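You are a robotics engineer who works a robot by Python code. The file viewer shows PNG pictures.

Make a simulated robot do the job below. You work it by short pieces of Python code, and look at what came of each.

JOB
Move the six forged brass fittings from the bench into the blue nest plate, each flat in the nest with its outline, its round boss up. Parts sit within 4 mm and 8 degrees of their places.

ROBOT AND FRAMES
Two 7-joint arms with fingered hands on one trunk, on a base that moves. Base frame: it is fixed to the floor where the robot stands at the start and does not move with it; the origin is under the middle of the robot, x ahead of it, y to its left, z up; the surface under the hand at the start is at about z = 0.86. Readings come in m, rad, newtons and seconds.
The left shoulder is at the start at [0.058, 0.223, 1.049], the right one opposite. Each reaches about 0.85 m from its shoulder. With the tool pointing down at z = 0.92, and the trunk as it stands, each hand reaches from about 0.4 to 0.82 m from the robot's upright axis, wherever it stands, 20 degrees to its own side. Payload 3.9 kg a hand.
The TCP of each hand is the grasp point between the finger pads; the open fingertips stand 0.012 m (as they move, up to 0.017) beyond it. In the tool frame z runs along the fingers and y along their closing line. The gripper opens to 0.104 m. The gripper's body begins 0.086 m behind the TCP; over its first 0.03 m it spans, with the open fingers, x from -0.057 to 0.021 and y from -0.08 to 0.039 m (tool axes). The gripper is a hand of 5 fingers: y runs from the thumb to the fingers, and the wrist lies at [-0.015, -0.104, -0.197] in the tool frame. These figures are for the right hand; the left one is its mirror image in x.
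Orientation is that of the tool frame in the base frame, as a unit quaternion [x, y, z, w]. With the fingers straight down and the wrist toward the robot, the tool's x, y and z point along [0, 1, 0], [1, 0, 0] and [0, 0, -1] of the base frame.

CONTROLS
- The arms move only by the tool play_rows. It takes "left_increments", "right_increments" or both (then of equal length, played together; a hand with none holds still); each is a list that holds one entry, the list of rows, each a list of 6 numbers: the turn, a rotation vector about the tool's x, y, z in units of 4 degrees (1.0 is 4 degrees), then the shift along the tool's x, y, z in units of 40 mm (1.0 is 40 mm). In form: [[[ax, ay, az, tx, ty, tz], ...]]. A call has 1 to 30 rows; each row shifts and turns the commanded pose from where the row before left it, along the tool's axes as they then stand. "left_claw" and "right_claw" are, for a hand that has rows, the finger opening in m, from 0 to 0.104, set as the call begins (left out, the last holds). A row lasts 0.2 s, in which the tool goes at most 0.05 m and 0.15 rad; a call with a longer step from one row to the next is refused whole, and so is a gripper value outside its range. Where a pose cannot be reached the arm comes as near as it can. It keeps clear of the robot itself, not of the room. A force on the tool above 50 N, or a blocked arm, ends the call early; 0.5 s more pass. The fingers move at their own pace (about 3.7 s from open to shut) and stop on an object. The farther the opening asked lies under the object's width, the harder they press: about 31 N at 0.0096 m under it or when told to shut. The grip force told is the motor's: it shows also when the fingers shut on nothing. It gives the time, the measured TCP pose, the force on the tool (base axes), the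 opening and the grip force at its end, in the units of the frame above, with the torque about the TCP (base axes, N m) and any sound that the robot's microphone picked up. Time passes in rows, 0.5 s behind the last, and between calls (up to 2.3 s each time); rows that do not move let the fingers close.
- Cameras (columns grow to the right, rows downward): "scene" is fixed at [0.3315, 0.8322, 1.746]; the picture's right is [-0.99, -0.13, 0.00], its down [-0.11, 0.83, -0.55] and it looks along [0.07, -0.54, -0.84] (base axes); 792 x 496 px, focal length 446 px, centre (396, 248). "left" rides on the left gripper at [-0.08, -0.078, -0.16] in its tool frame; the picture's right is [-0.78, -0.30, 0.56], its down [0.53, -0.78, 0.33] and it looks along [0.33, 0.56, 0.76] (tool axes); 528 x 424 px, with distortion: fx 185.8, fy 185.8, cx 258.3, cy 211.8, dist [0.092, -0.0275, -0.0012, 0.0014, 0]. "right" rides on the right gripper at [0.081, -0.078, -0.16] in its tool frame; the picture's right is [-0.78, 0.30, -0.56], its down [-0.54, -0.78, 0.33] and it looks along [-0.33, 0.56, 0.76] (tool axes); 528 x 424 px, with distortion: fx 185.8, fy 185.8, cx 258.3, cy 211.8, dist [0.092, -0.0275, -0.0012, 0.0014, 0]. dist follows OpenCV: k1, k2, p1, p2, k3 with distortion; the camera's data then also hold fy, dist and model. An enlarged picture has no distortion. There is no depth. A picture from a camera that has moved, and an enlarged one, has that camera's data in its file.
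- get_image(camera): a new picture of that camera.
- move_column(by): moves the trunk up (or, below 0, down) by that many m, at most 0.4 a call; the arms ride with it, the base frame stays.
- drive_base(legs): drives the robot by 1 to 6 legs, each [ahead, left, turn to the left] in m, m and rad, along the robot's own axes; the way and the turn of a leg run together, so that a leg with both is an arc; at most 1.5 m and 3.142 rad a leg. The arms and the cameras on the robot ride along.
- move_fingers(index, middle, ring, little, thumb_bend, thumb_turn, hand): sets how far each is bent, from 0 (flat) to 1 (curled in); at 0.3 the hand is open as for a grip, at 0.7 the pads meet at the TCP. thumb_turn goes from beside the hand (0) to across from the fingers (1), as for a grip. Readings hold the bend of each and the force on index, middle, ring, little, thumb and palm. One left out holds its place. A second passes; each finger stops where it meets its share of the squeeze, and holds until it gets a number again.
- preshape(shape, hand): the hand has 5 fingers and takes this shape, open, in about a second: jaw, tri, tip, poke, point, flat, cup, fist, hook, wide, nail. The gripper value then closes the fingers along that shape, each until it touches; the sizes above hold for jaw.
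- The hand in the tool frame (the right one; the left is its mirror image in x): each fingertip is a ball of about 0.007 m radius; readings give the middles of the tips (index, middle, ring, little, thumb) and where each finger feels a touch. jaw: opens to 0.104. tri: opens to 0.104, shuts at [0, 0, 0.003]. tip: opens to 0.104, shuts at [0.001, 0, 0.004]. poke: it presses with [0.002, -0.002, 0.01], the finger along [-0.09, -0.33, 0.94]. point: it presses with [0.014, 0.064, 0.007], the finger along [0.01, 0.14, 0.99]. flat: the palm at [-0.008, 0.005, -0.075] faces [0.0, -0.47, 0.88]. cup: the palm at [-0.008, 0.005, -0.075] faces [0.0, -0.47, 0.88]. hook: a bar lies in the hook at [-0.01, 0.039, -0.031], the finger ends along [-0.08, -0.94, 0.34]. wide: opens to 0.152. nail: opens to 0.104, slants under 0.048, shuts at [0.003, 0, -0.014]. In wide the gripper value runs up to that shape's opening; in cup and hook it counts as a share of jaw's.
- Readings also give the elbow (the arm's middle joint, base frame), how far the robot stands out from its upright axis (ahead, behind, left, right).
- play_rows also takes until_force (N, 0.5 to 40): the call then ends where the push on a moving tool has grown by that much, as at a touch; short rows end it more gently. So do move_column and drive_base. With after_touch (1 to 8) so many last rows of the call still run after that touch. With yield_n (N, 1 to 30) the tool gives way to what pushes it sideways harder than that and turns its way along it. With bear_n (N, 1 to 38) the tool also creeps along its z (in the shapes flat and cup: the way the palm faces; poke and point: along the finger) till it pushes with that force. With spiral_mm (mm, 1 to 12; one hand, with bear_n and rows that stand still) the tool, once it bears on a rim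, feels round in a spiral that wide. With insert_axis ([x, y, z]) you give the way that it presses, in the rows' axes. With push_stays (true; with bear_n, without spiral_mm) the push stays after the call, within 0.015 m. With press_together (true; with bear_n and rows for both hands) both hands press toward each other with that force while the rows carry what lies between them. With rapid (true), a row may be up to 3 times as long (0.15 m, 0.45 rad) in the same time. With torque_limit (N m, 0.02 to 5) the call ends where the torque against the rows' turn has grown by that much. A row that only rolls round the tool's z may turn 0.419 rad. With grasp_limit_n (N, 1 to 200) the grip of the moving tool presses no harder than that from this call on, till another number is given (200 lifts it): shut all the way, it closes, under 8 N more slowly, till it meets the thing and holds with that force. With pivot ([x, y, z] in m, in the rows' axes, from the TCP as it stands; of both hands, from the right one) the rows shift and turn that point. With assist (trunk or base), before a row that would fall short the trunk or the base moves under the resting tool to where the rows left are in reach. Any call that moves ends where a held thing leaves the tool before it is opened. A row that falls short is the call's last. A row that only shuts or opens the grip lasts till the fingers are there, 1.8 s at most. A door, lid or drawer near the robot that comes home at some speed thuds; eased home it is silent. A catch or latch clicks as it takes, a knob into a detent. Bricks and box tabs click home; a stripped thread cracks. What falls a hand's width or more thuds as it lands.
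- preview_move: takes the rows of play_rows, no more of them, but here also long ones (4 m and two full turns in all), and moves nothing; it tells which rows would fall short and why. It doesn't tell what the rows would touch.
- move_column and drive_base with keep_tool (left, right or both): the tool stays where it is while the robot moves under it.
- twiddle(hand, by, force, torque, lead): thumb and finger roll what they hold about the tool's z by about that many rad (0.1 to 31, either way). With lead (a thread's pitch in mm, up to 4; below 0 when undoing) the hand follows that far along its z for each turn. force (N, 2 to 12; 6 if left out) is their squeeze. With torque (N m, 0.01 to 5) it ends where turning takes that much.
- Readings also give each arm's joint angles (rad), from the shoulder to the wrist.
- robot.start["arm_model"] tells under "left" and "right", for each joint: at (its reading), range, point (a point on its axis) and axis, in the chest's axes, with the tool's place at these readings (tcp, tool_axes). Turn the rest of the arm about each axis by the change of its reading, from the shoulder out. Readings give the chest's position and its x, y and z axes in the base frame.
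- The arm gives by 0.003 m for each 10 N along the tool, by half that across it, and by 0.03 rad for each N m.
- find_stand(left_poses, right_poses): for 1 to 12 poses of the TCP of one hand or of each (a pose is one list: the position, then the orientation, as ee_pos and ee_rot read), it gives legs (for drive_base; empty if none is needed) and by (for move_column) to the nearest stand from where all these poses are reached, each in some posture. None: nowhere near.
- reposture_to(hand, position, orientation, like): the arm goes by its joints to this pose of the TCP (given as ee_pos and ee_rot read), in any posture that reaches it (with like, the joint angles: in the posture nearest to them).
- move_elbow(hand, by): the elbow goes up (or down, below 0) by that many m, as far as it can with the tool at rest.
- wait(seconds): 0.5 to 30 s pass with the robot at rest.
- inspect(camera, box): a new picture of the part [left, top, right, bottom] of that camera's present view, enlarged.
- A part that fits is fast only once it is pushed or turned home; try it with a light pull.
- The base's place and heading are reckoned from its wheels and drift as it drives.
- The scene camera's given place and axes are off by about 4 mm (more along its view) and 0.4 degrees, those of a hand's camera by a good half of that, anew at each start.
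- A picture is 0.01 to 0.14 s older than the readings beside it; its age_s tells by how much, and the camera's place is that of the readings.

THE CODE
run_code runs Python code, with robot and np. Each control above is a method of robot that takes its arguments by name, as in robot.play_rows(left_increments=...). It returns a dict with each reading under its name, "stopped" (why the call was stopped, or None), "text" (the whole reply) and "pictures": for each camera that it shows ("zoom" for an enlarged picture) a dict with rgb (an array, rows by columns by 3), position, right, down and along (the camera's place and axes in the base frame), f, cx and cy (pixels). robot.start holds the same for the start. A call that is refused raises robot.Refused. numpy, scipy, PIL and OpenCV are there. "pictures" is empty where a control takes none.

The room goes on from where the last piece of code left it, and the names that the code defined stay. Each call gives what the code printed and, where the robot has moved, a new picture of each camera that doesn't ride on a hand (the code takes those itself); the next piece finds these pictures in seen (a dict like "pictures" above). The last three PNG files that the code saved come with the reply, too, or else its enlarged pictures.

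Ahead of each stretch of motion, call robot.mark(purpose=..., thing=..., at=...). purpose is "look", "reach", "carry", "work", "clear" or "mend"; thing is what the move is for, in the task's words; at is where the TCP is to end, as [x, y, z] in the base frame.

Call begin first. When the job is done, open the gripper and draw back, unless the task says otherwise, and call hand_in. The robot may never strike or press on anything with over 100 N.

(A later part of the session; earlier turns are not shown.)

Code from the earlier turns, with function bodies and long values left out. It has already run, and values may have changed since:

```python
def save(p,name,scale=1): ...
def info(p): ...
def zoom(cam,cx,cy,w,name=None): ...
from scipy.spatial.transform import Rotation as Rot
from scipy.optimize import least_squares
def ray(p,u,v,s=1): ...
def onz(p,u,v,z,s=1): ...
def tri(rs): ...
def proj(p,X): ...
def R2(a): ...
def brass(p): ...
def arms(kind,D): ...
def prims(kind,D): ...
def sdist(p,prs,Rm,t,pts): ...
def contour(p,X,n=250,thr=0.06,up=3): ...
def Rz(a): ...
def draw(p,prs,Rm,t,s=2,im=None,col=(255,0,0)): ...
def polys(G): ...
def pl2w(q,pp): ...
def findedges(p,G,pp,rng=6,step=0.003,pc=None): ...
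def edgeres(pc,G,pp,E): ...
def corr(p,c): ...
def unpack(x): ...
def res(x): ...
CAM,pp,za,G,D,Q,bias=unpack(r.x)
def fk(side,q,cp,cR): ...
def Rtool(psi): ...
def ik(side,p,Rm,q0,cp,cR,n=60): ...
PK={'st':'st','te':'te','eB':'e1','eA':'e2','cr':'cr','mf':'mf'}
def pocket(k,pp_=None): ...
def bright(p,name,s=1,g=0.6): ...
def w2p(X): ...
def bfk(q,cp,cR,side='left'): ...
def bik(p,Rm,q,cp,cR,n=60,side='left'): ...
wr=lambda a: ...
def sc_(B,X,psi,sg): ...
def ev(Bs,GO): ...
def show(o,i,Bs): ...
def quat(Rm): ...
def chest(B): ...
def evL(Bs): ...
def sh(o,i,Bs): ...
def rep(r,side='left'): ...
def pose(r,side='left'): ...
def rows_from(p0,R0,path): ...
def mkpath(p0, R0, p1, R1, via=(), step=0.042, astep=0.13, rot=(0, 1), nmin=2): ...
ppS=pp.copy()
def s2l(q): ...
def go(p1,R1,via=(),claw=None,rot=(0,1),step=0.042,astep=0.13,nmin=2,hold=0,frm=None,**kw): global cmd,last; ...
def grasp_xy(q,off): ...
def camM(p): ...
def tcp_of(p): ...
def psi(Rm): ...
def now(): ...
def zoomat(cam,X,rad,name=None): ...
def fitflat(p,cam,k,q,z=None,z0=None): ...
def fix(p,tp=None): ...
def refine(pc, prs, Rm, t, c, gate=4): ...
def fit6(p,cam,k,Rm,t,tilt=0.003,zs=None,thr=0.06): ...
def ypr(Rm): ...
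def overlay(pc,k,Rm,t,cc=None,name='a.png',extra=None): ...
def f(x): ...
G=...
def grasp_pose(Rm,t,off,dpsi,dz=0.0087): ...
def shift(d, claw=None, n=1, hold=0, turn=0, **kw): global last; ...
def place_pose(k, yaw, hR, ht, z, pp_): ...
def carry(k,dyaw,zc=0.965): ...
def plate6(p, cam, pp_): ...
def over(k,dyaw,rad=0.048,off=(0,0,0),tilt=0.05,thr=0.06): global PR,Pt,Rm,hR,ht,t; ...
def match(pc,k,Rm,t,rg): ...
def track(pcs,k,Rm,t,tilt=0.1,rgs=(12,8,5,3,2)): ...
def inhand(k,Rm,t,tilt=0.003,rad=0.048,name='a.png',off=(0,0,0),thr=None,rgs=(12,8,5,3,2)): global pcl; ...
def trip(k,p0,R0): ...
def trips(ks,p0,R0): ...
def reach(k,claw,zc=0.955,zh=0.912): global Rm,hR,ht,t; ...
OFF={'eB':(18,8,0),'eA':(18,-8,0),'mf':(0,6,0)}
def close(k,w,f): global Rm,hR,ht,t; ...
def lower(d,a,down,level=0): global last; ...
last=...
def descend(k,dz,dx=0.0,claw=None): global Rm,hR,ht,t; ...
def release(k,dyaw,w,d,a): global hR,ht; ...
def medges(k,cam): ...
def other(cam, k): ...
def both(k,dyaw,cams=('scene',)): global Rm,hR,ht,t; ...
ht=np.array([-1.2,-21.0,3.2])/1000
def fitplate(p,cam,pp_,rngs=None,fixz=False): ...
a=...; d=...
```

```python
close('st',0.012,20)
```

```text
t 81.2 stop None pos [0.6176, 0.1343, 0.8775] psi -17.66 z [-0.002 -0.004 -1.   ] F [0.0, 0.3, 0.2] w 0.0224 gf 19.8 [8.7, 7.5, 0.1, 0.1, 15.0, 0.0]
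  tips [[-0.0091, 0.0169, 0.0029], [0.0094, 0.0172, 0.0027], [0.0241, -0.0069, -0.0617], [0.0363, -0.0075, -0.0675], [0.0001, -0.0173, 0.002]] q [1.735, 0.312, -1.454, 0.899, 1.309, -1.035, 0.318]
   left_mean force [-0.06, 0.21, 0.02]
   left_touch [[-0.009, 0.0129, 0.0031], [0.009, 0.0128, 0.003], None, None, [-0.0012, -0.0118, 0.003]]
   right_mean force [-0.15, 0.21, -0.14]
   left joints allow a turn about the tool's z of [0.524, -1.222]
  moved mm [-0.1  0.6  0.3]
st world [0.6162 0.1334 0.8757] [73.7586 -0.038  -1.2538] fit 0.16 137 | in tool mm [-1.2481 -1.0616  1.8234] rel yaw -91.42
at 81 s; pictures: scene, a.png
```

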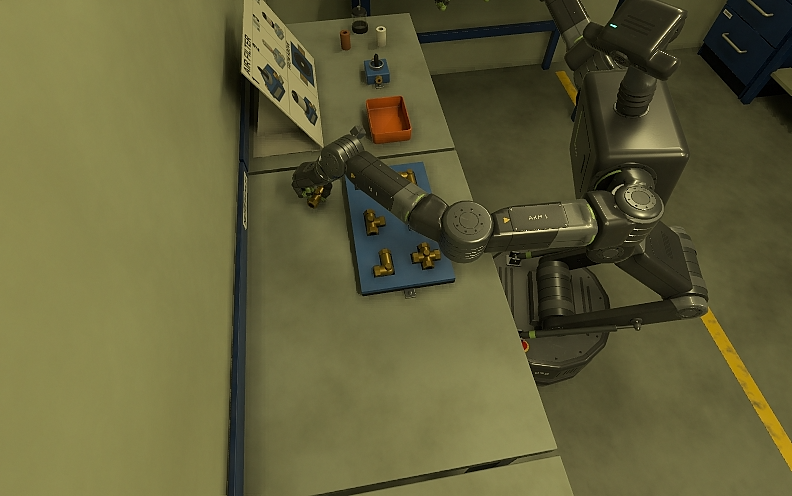

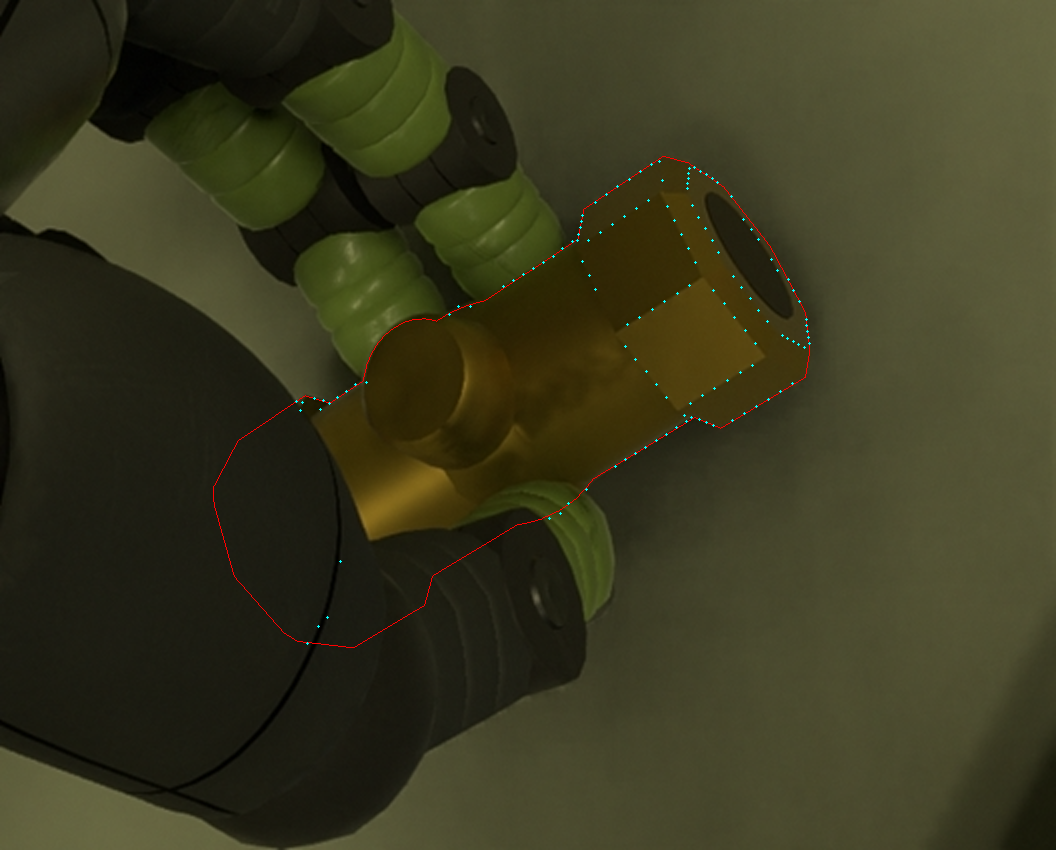

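```python
ppL=np.array([0.4105,0.1927,np.radians(16.8),0.8833])
carry('st',0,zc=0.94)
d,a=over('st',0)
d,a=both('st',0,cams=('right',))
```

```text
t 83.9 stop None pos [0.4946, 0.0862, 0.906] psi -74.26 z [ 0.0054  0.0048 -1.    ] F [0.0, 0.1, -2.6] w 0.0215 gf 19.9 [8.3, 7.7, 0.0, 0.0, 15.5, 0.0]
  tips [[-0.0091, 0.0169, 0.0029], [0.0094, 0.0172, 0.0027], [0.0257, -0.0053, -0.0644], [0.0369, -0.0051, -0.07], [0.0001, -0.0173, 0.002]] q [1.669, 0.438, -1.243, 1.197, 1.738, -1.272, -0.583]
   left_touch [[-0.0083, 0.0133, 0.0033], [0.0082, 0.0124, 0.0045], None, None, [-0.0011, -0.0129, 0.0035]]
   left joints allow a turn about the tool's z of [0.698, -3.142]
  rows 11 err mm [-1.3799 -0.5941 -0.3234] deg [ 0.273  -0.3099  0.3593]
st world [0.4926 0.0872 0.9042] [16.984   0.5996 -0.8751] fit 0.18 140 | in tool mm [-1.6529 -1.4719  1.8373] rel yaw -91.24
plate [0.4125 0.1929 0.8757] [16.9132 -1.4535 -1.6857] 142 0.88
part - pocket (plate axes) mm [-3.3603 -0.2443 23.6278] ypr [0.1312 2.0502 0.8134]
tip gaps mm [15.1, 15.0, 82.4, 16.9]
right plate [0.4106 0.1917 0.8838] [16.6642  0.0784  0.0677] 322 0.17
both: part - pocket [-3.4018 -0.2305 23.6764] [0.0725 2.1303 0.8046] 0.27 [138, 85] in tool [-1.6957 -1.4864  1.7899]
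at 84 s; pictures: scene, a.png, b.png, c.png
```

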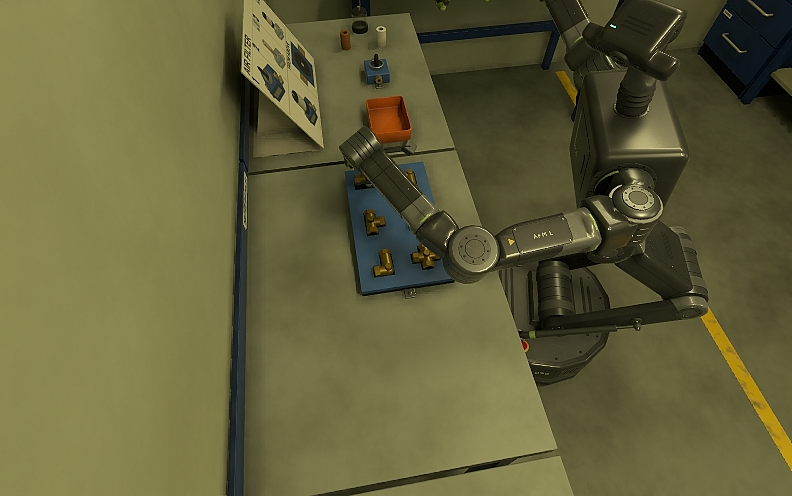

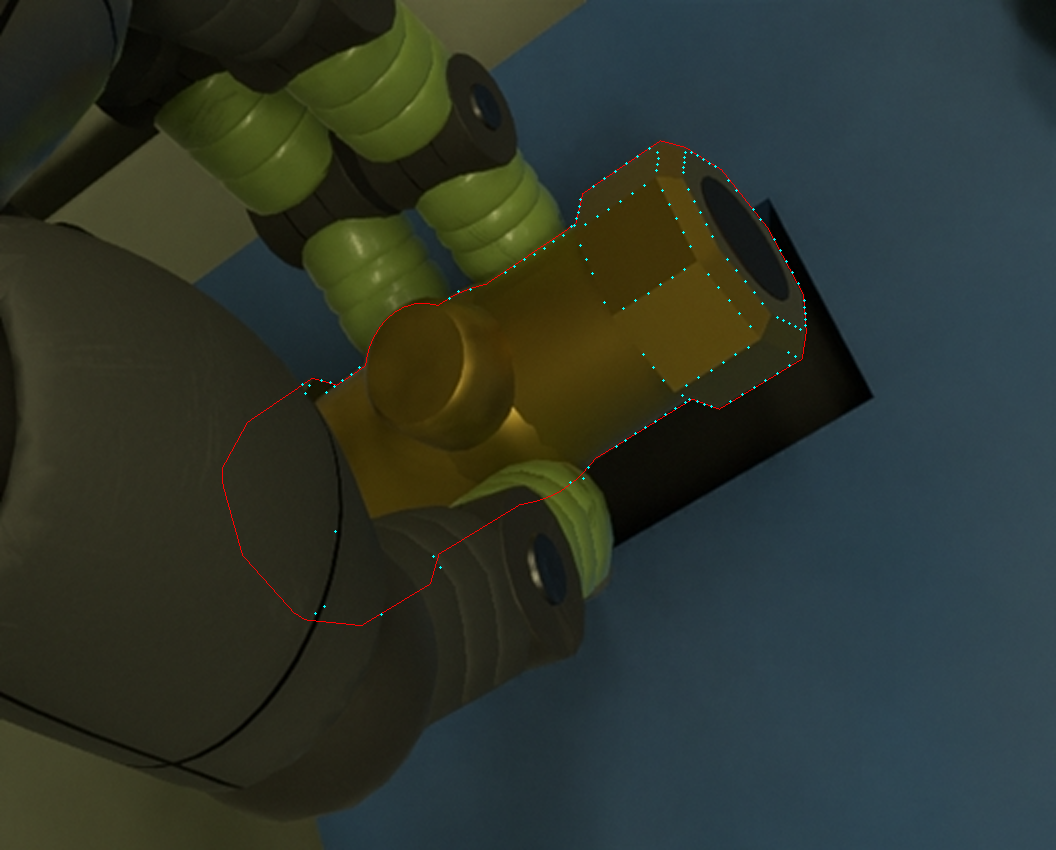

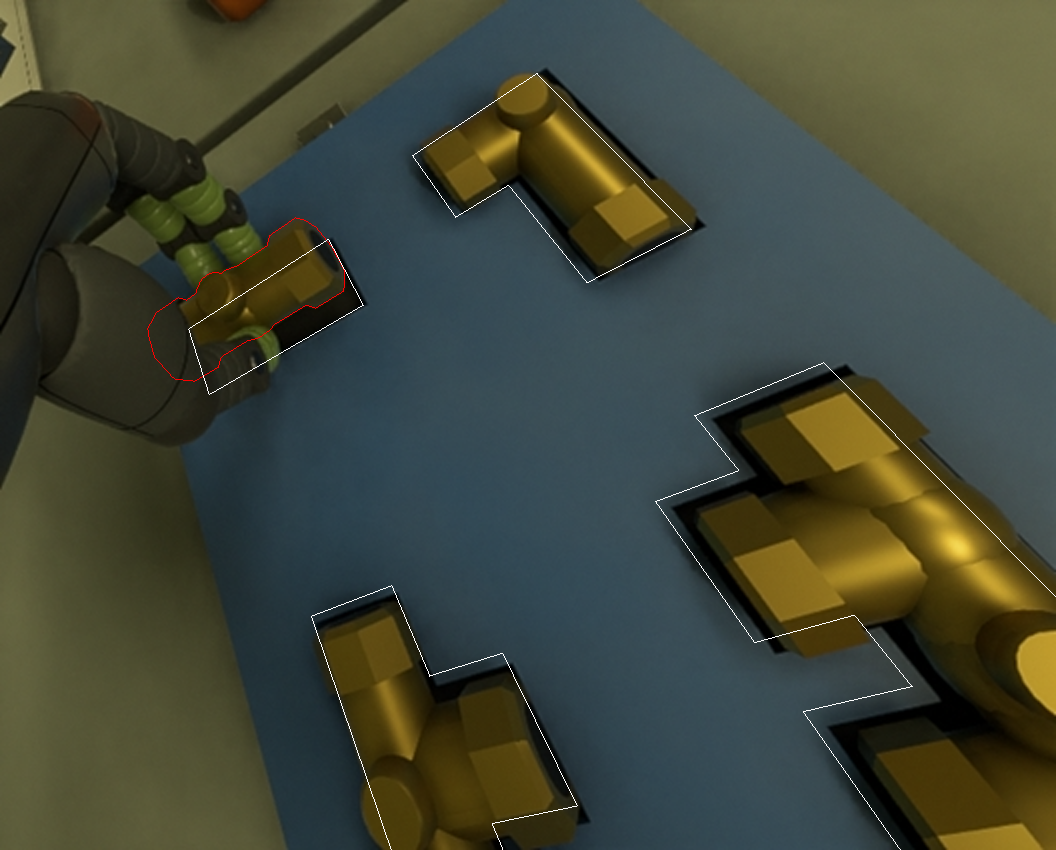

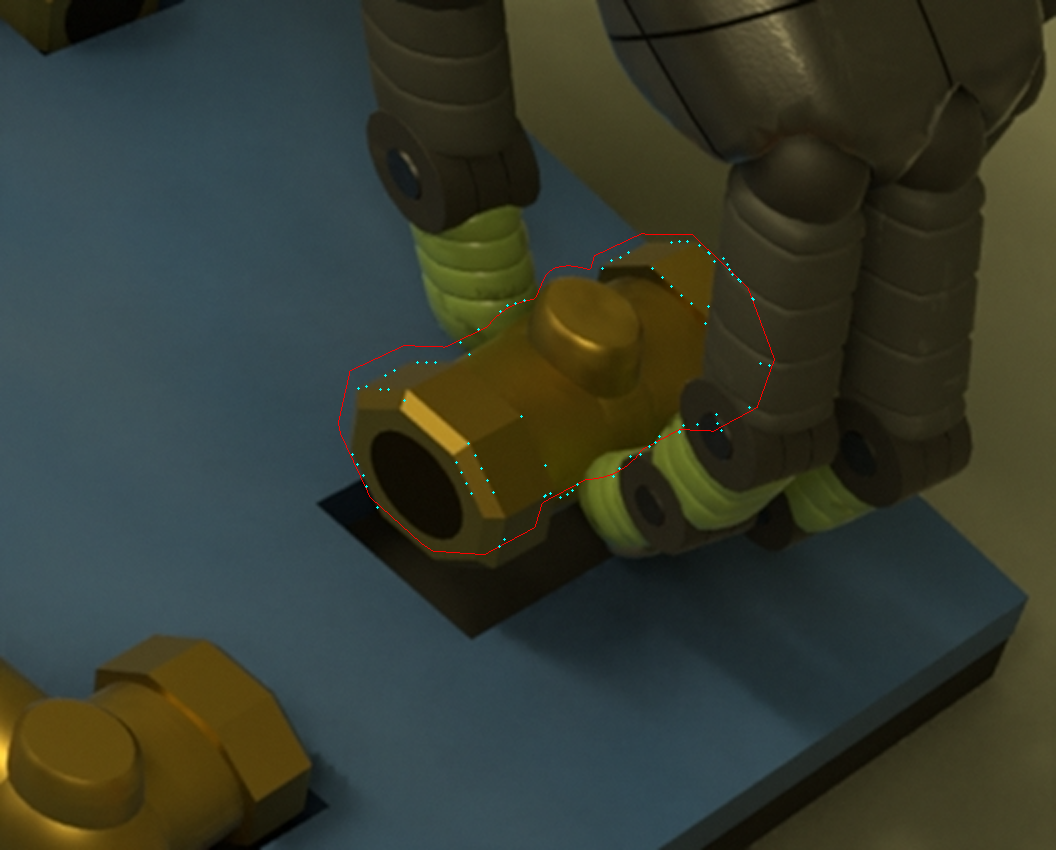

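```python
def plate6(p,cam,pp_):
    pc=corr(p,CAM[cam]);c=np.r_[pp_[:2],pp_[3]]
    def mv(w):
        Rw=Rot.from_rotvec([w[0],w[1],0]).as_matrix().T;q=dict(pc);q['position']=Rw@(pc['position']-c)+c
        for a in('right','down','along'): q[a]=Rw@pc[a]
        return q
    best=None;y0=np.r_[pp_,0,0]
    for o in [(0,0,0),(2,0,0),(-2,0,0),(0,2,0),(0,-2,0),(0,0,2),(0,0,-2),(-2,2,2),(-2,-2,2),(2,2,-2)]:
        y=y0+np.array([o[0],o[1],0,o[2],0,0])*.001
        for g in(10,5,3):
            E=findedges(p,G,y[:4],g,pc=mv(y[4:]))
            if len(E)<15: break
            r=least_squares(lambda y:np.r_[(lambda e:np.sign(e)*np.sqrt(np.log1p((e/g*5)**2)))(edgeres(mv(y[4:]),G,y[:4],E)),(y-y0)/[.003,.003,.006,.003,.004,.004]],y,x_scale=[.001,.001,.005,.001,.005,.005]);y=r.x
        else:
            e=abs(edgeres(mv(y[4:]),G,y[:4],E));n=(e<0.4).sum()
            if best is None or n>best[0]: best=(n,y,np.median(e))
    n,y,e=best;Rw=Rot.from_rotvec([y[4],y[5],0]).as_matrix()
    return Rw@Rz(y[2]),Rw@(np.r_[y[:2],y[3]]-c)+c,n,e,y[:4]
d,a=over('st',0)
d,a=both('st',0,cams=('right',))
```

```text
st world [0.4926 0.0872 0.9042] [16.9819  0.6008 -0.876 ] fit 0.2 141 | in tool mm [-1.6565 -1.4881  1.7631] rel yaw -91.24
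plate [0.4102 0.1936 0.8825] [16.8263 -0.0932 -0.051 ] 87 0.23
part - pocket (plate axes) mm [-1.919  -0.6845 21.5872] ypr [ 0.1562  0.6939 -0.8248]
tip gaps mm [13.3, 13.6, 80.9, 14.4]
right plate [0.4106 0.1917 0.8838] [16.6623  0.0718  0.0688] 242 0.16
both: part - pocket [-1.7329 -0.9465 21.0653] [ 0.1867  0.5222 -0.909 ] 0.28 [142, 181] in tool [-1.4679 -1.2276  2.2848]
at 84 s; pictures: a.png, b.png, c.png
```

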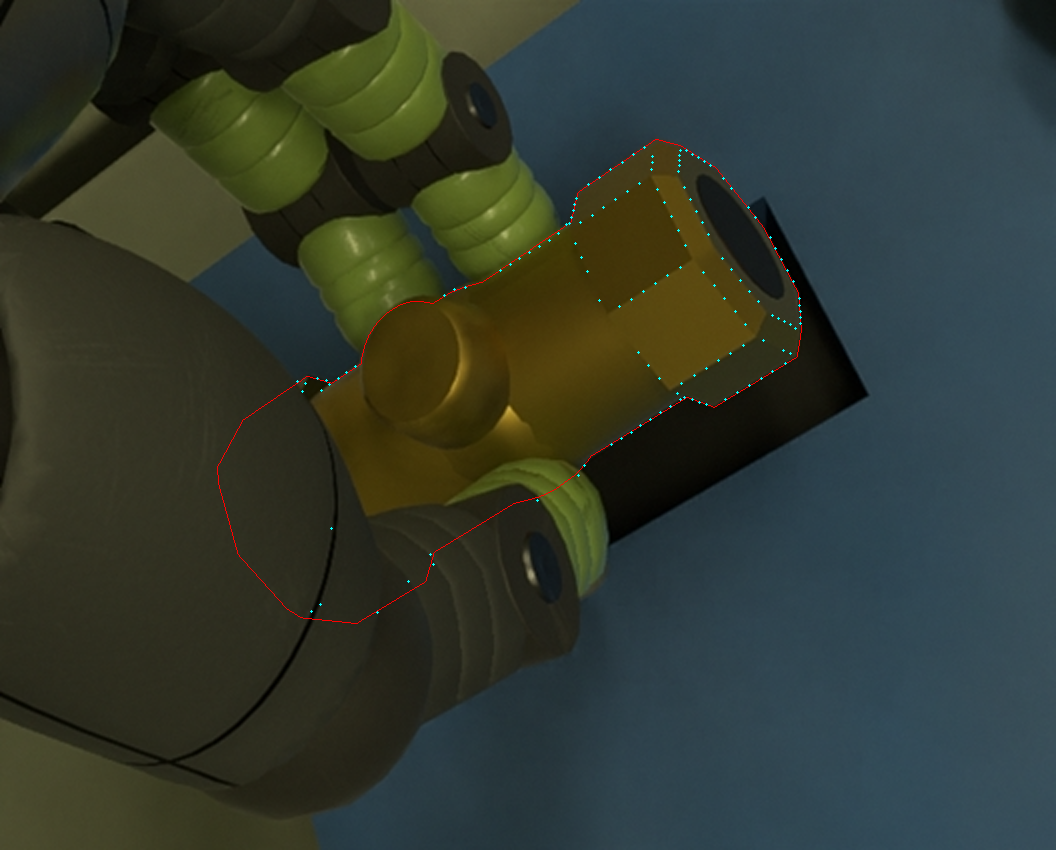

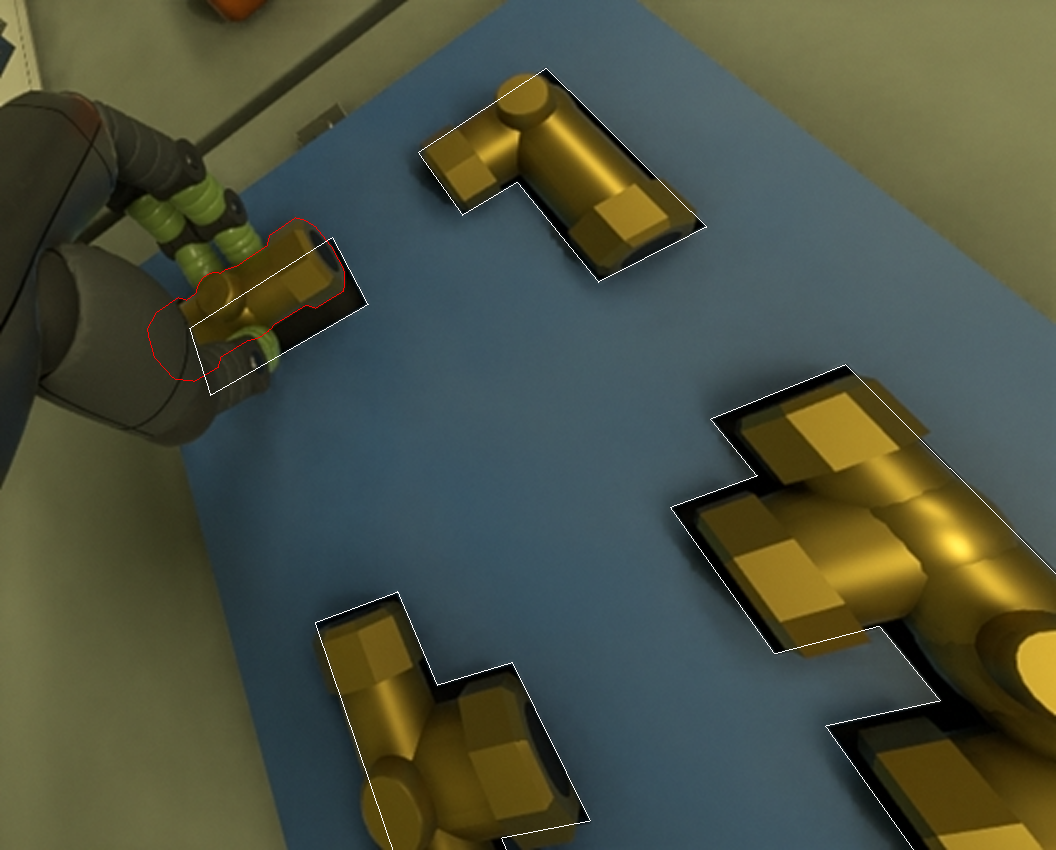

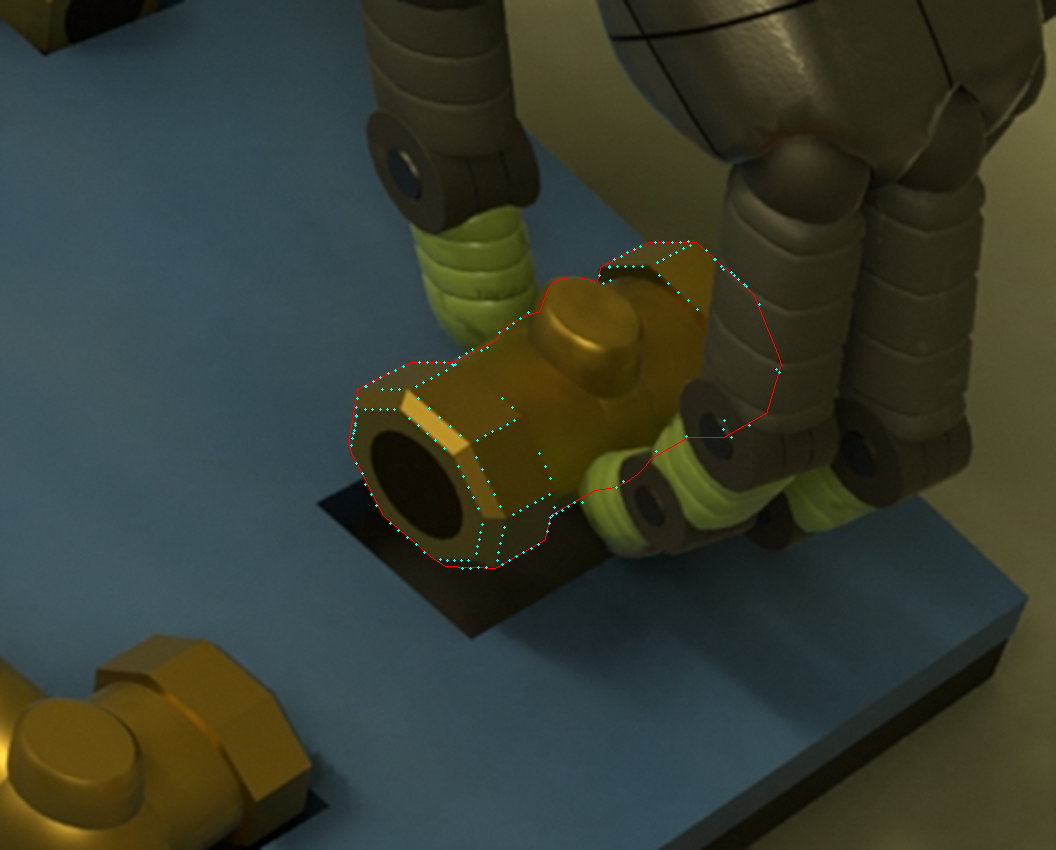

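```python
lower(d*0.8,a,0.0142)
d,a=over('st',0)
d,a=both('st',0,cams=('right',))
```

```text
t 85.2 stop None pos [0.4975, 0.0876, 0.8926] psi -74.83 z [ 0.0057  0.0028 -1.    ] F [0.3, -0.2, 0.9] w 0.0215 gf 19.5 [10.9, 8.0, 0.1, 0.0, 16.3, 0.0]
  tips [[-0.0091, 0.0169, 0.0029], [0.0094, 0.0172, 0.0027], [0.0257, -0.0053, -0.0644], [0.0369, -0.0051, -0.07], [0.0001, -0.0173, 0.002]] q [1.644, 0.435, -1.243, 1.185, 1.731, -1.26, -0.611]
   left_touch [[-0.0086, 0.0128, 0.0051], [0.0089, 0.0121, 0.0039], None, None, [-0.0008, -0.0129, 0.003]]
   left joints allow a turn about the tool's z of [0.698, -3.142]
st world [0.4955 0.0887 0.8909] [16.3894  0.6172 -1.0817] fit 0.17 138 | in tool mm [-1.6832 -1.5774  1.6858] rel yaw -91.22
plate [0.4112 0.194  0.8819] [16.7309 -0.05   -0.1064] 91 0.19
part - pocket (plate axes) mm [ 0.4363 -0.0963  8.7096] ypr [-0.3403  0.6679 -0.9756]
tip gaps mm [0.4, 0.7, 68.0, 1.5]
right plate [0.4106 0.1917 0.8838] [16.6515  0.0623  0.0797] 244 0.15
both: part - pocket [ 0.6806 -0.4422  8.0267] [-0.2763  0.5488 -1.1423] 0.31 [138, 184] in tool [-1.4332 -1.2362  2.369 ]
at 85 s; pictures: scene, a.png, b.png, c.png
```

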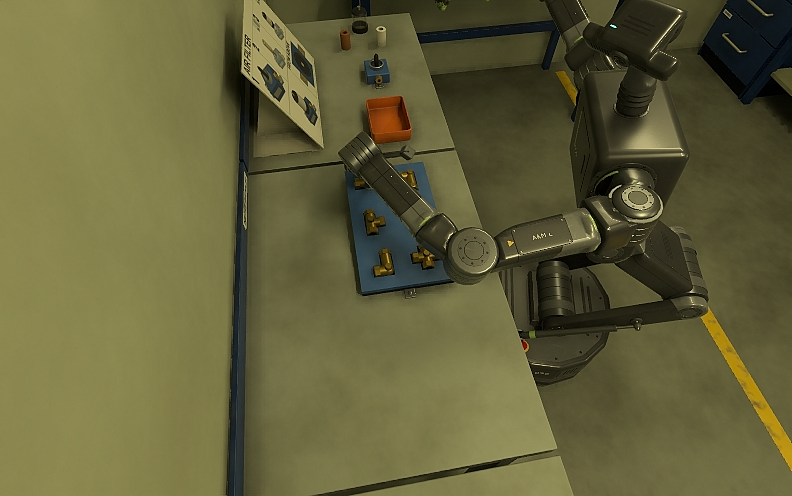

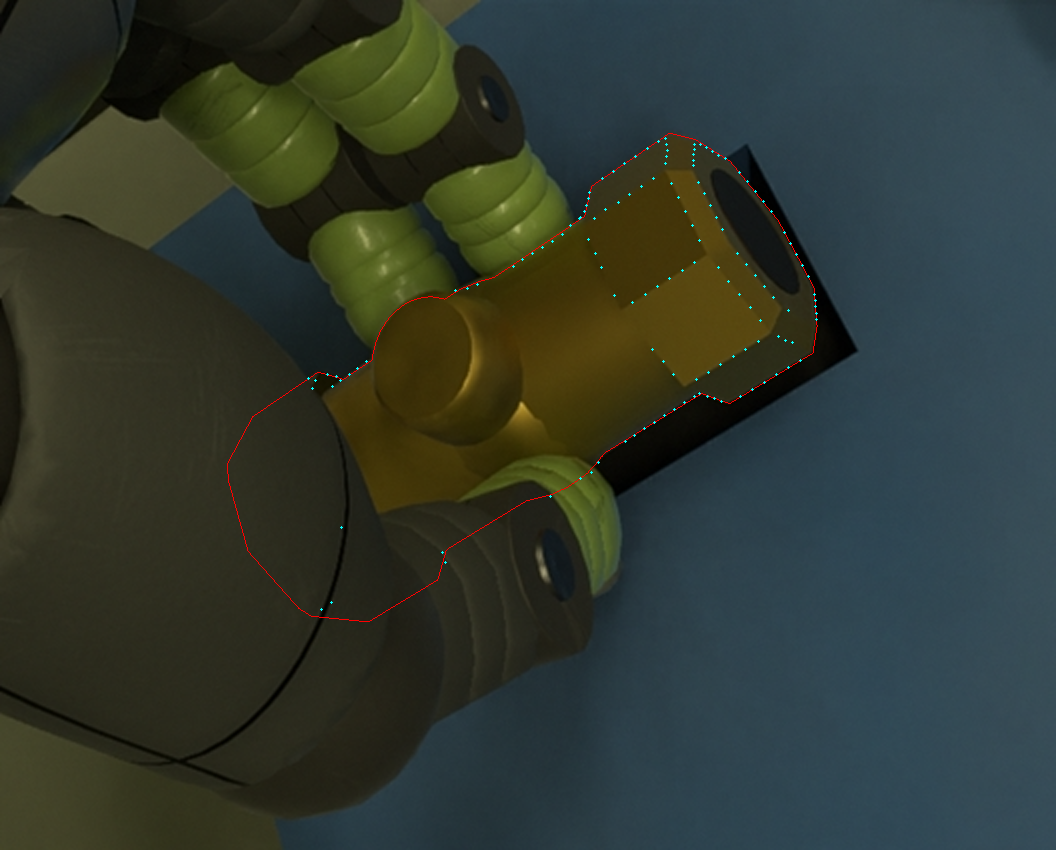

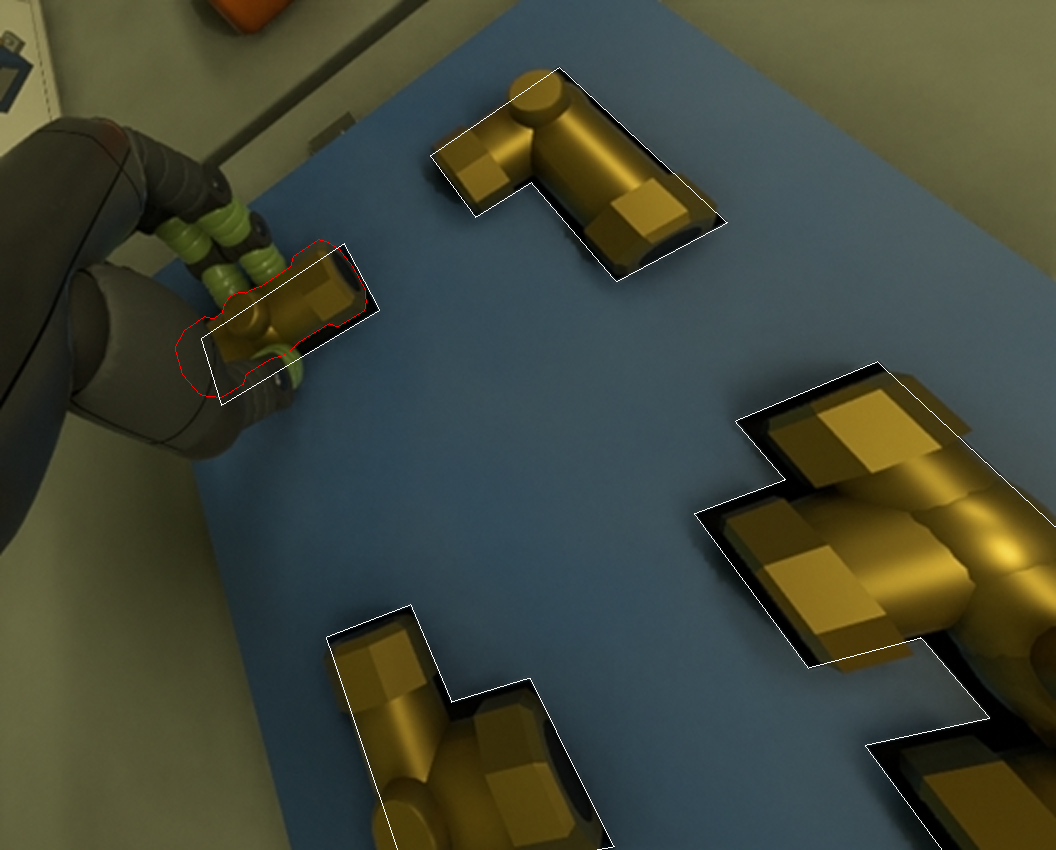

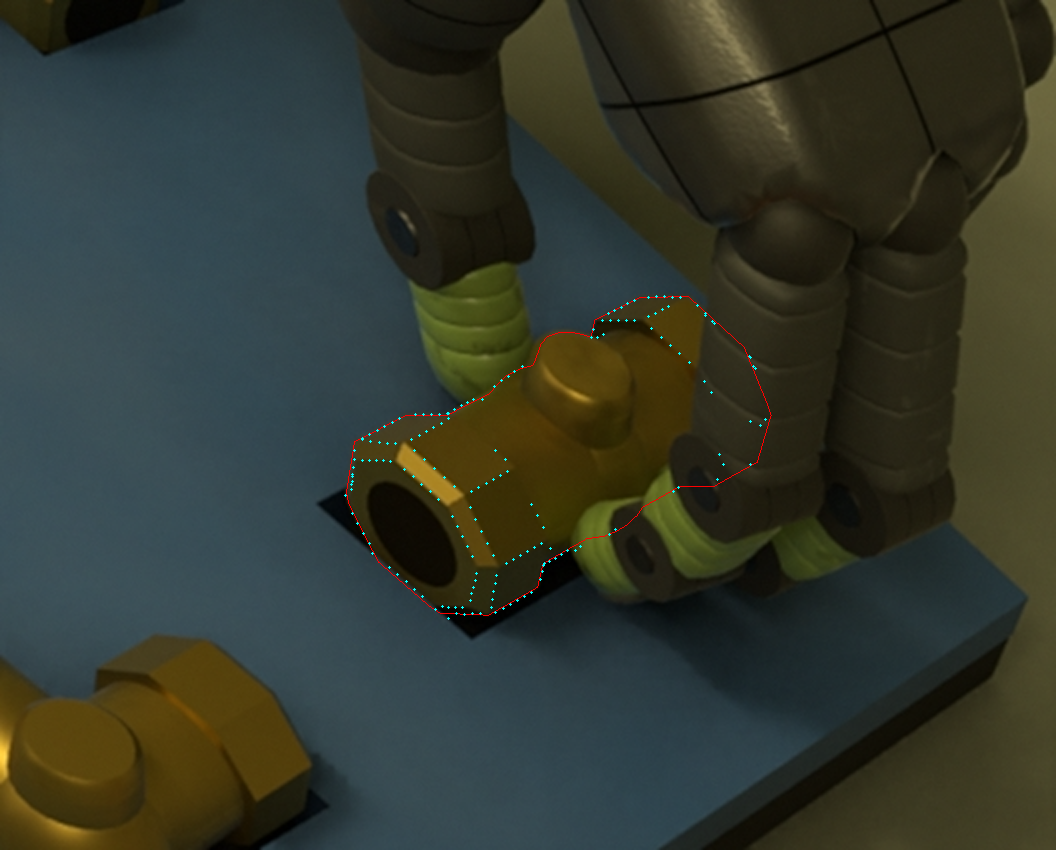

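```python
d,a=release('st',0,0.038,np.array([0,0,d[2]]),a*0)
d,a=both('st',0,cams=('right',))
```

```text
t 87.1 stop None pos [0.4973, 0.0878, 0.8934] psi -74.71 z [ 0.0057  0.0028 -1.    ] F [-0.2, 1.9, 3.2] w 0.031 gf 0.0 [3.1, 0.1, 0.0, 0.0, 0.9, 0.0]
  tips [[-0.0091, 0.0209, 0.0024], [0.009, 0.0204, 0.0029], [0.0247, -0.0078, -0.0586], [0.0358, -0.0086, -0.0659], [-0.0011, -0.0173, 0.0018]] q [1.644, 0.435, -1.241, 1.182, 1.731, -1.262, -0.613]
   left_mean force [-0.1, 0.56, 3.69]
   left_touch [[-0.0117, 0.0213, 0.0114], None, None, None, [0.0004, -0.0097, 0.0031]]
   right_mean force [-0.16, 0.03, 0.05]
   left joints allow a turn about the tool's z of [0.698, -3.142]
  moved mm [-0.2  0.2  0.8]
st world [0.4956 0.088  0.8869] [16.477   0.1448  0.0917] fit 0.21 151 | in tool mm [-1.6419 -0.6871  6.5384] rel yaw -91.19
plate [0.411  0.1936 0.8826] [16.8005 -0.1322 -0.0351] 85 0.22
part - pocket (plate axes) mm [ 0.5043 -0.4961  4.049 ] ypr [-0.3233  0.2772  0.126 ]
tip gaps mm [1.1, 0.7, 62.3, 1.8]
right plate [0.4107 0.1917 0.8836] [16.6695  0.0408  0.1078] 221 0.19
both: part - pocket [ 0.7374 -0.8634  3.2956] [-0.2436  0.1413  0.0441] 0.3 [154, 175] in tool [-1.4022 -0.3248  7.2921]
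at 87 s; pictures: scene, a.png, b.png, c.png
```

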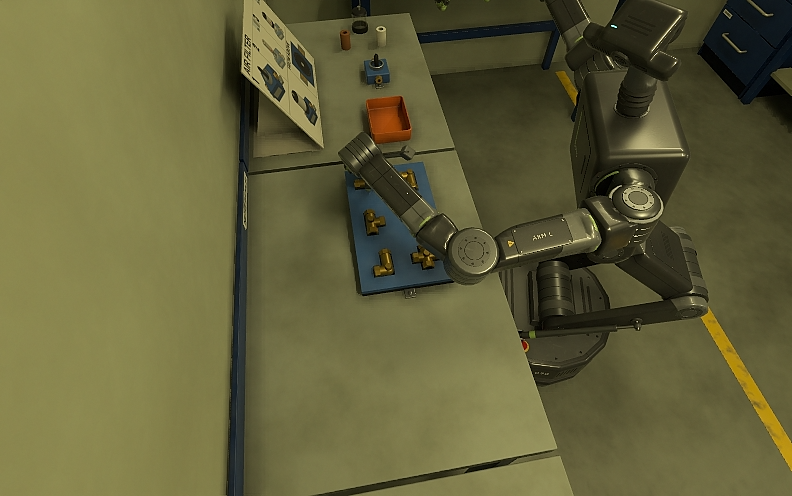

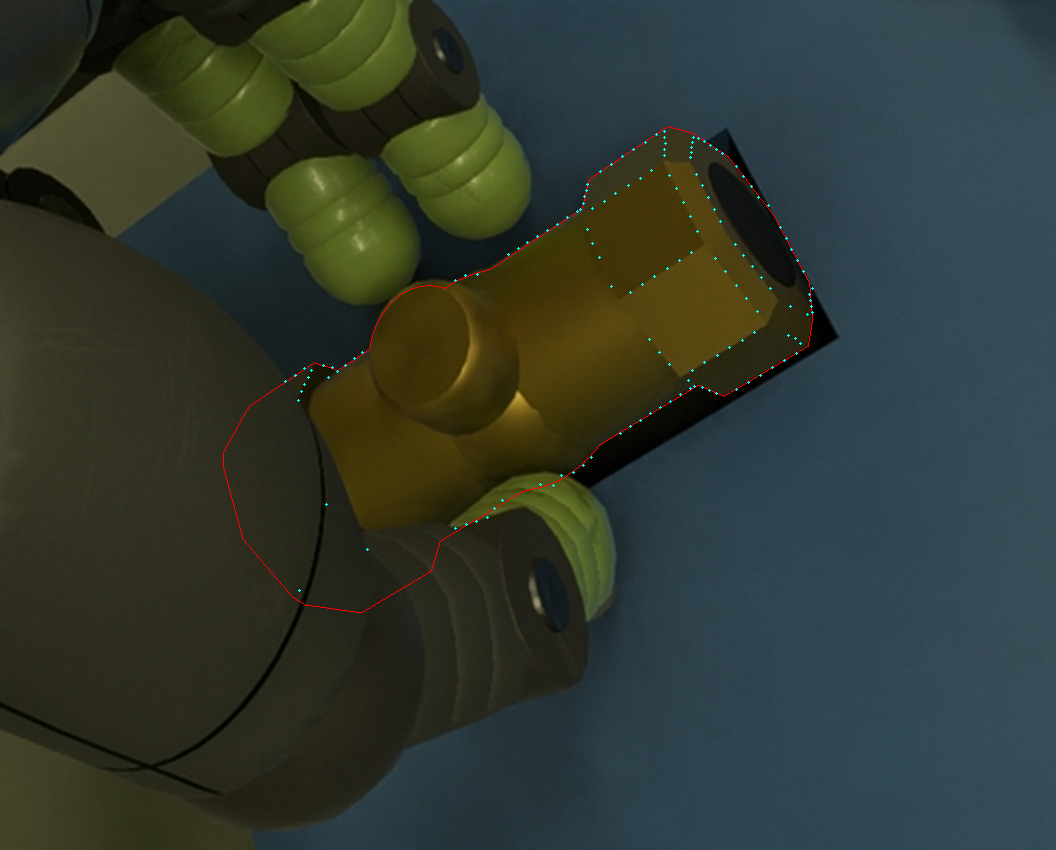

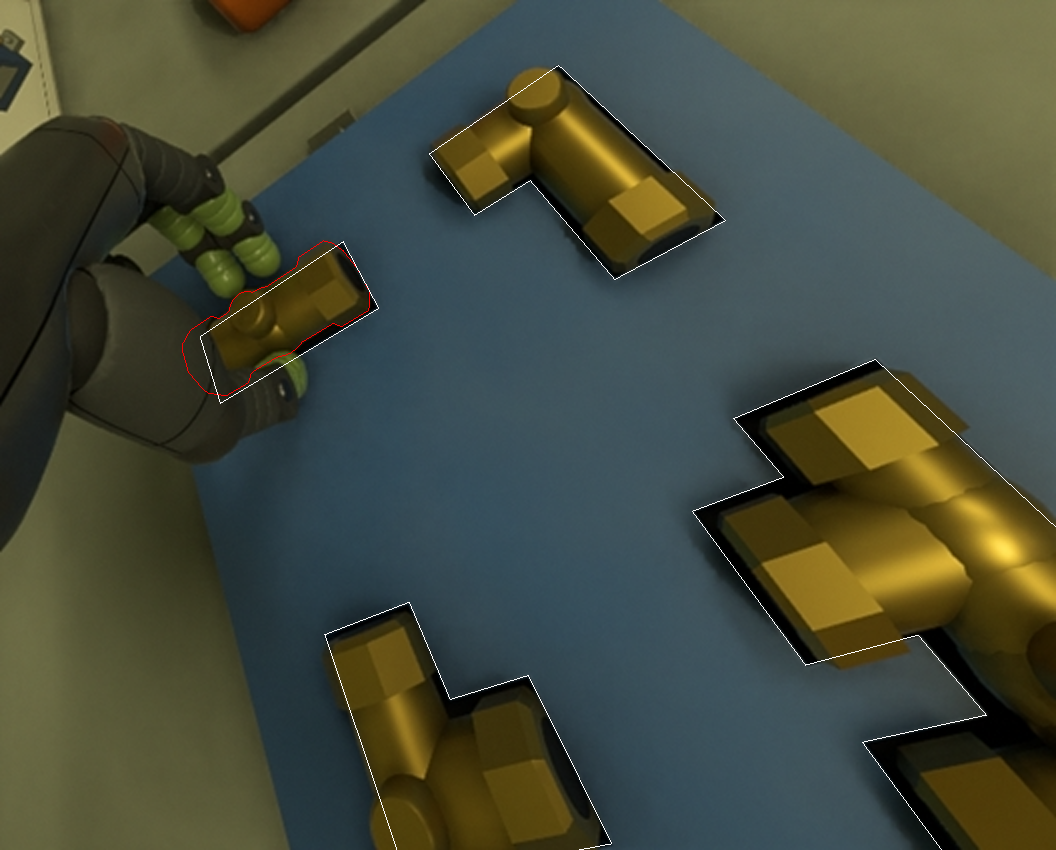

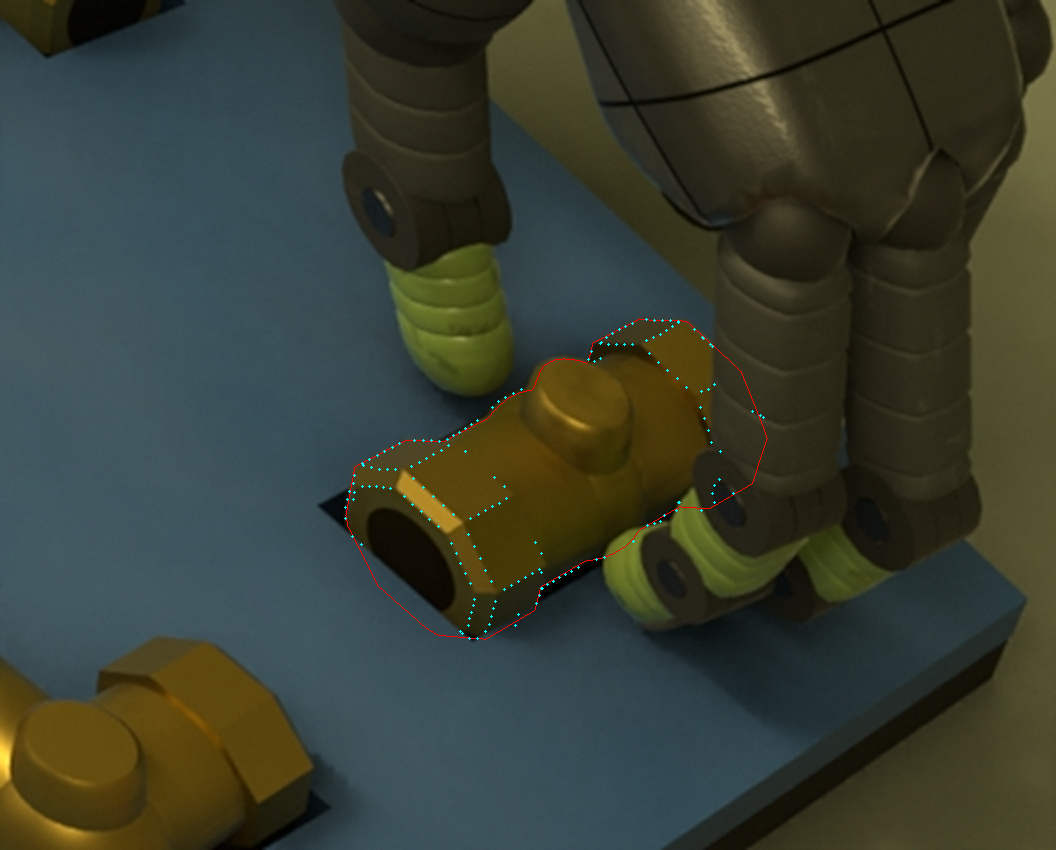

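```python
p0,R0=pose(last);end=np.array([0.21,0.43,1.08])
via=[p0+[0,0,0.07],p0+[-0.03,0.04,0.15]]
print(robot.preview_move(left_increments=[rows_from(p0,R0,mkpath(p0,R0,end,Rtool(-35),via,rot=(0.15,1)))])['text'][:100])
robot.mark(purpose='clear',thing='nest plate',at=end.tolist())
go(end,Rtool(-35),via,claw=0.10,rot=(0.15,1))
PR,Pt=np.eye(3),np.zeros(3)
REG={}
for cam in('scene','right','left'):
    p=zoomat(cam,np.r_[ppS[:2],ppS[3]],0.19);REG[cam]=plate6(p,cam[0],ppS);print(cam,REG[cam][1:4])
    if cam=='scene': bright(p,'a.png',2,0.8)
    if cam=='left': bright(p,'b.png',2,0.8)
for k,dy in dict(te=90,cr=0,mf=-90,eB=-90,eA=90,st=0).items():
    pcs=[]
    for cam,(R2_,t2,*_) in REG.items():
        pc=corr(zoomat(cam,pocket(k,ppS),0.07),CAM[cam[0]]);pc['position']=R2_.T@(pc['position']-t2)
        for a_ in('right','down','along'): pc[a_]=R2_.T@pc[a_]
        pcs.append(pc)
    c=np.array([G[PK[k]+'x'],G[PK[k]+'y'],3.])/1000
    R_,t_,e,Ms=track(pcs,k,Rz(np.radians(dy)),c,rgs=(8,5,3,2));a=ypr(R_);a[0]=wr(a[0]-dy)
    print(k,'off seat mm',np.round((t_-c)*1000,1),'deg',np.round(a,1),round(e,2))
```

```text
every row is in reach
left fingertips at the last pose, as now bent (base frame): [[0.226, 0.41, 1.0
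t 91.4 stop None pos [0.2098, 0.4299, 1.0794] psi -35.23 z [-0.0018 -0.0009 -1.    ] F [0.3, 0.0, -0.7] w 0.0948 gf 0.0 [0.0, 0.0, 0.1, 0.0, 0.1, 0.1]
  tips [[-0.0088, 0.0569, 0.0025], [0.0091, 0.057, 0.0045], [0.0248, -0.0067, -0.0555], [0.0369, -0.007, -0.062], [-0.0001, -0.0575, 0.0014]] q [1.916, 1.628, -0.916, 1.934, 2.032, -1.7, -0.12]
   left joints allow a turn about the tool's z of [1.047, -1.047]
  rows 15 err mm [-0.2 -0.1 -0.6] deg [-0.0529  0.1016 -0.2301]
scene (array([0.4097, 0.1915, 0.8827]), np.int64(284), np.float64(0.14381328191871623))
right (array([0.4105, 0.1903, 0.8816]), np.int64(226), np.float64(0.17405909058376956))
left (array([0.4096, 0.1933, 0.882 ]), np.int64(261), np.float64(0.16557884457113126))
te off seat mm [-0.4  0.4  0.1] deg [-0.3 -0.   0.2] 0.41
cr off seat mm [-1.2  1.   0.3] deg [-0.   0.1  0. ] 0.29
mf off seat mm [-1.   1.   0.3] deg [-0.  -0.  -0.2] 0.37
eB off seat mm [-0.3  0.7 -0.1] deg [ 0.6 -0.7  1.1] 0.44
eA off seat mm [ 0.7  0.9 -0.2] deg [ 0.9 -0.7 -1. ] 0.37
st off seat mm [ 0.7 -0.9  0.2] deg [-0.3  0.2  0.3] 0.32
at 91 s; pictures: scene, a.png, b.png
```

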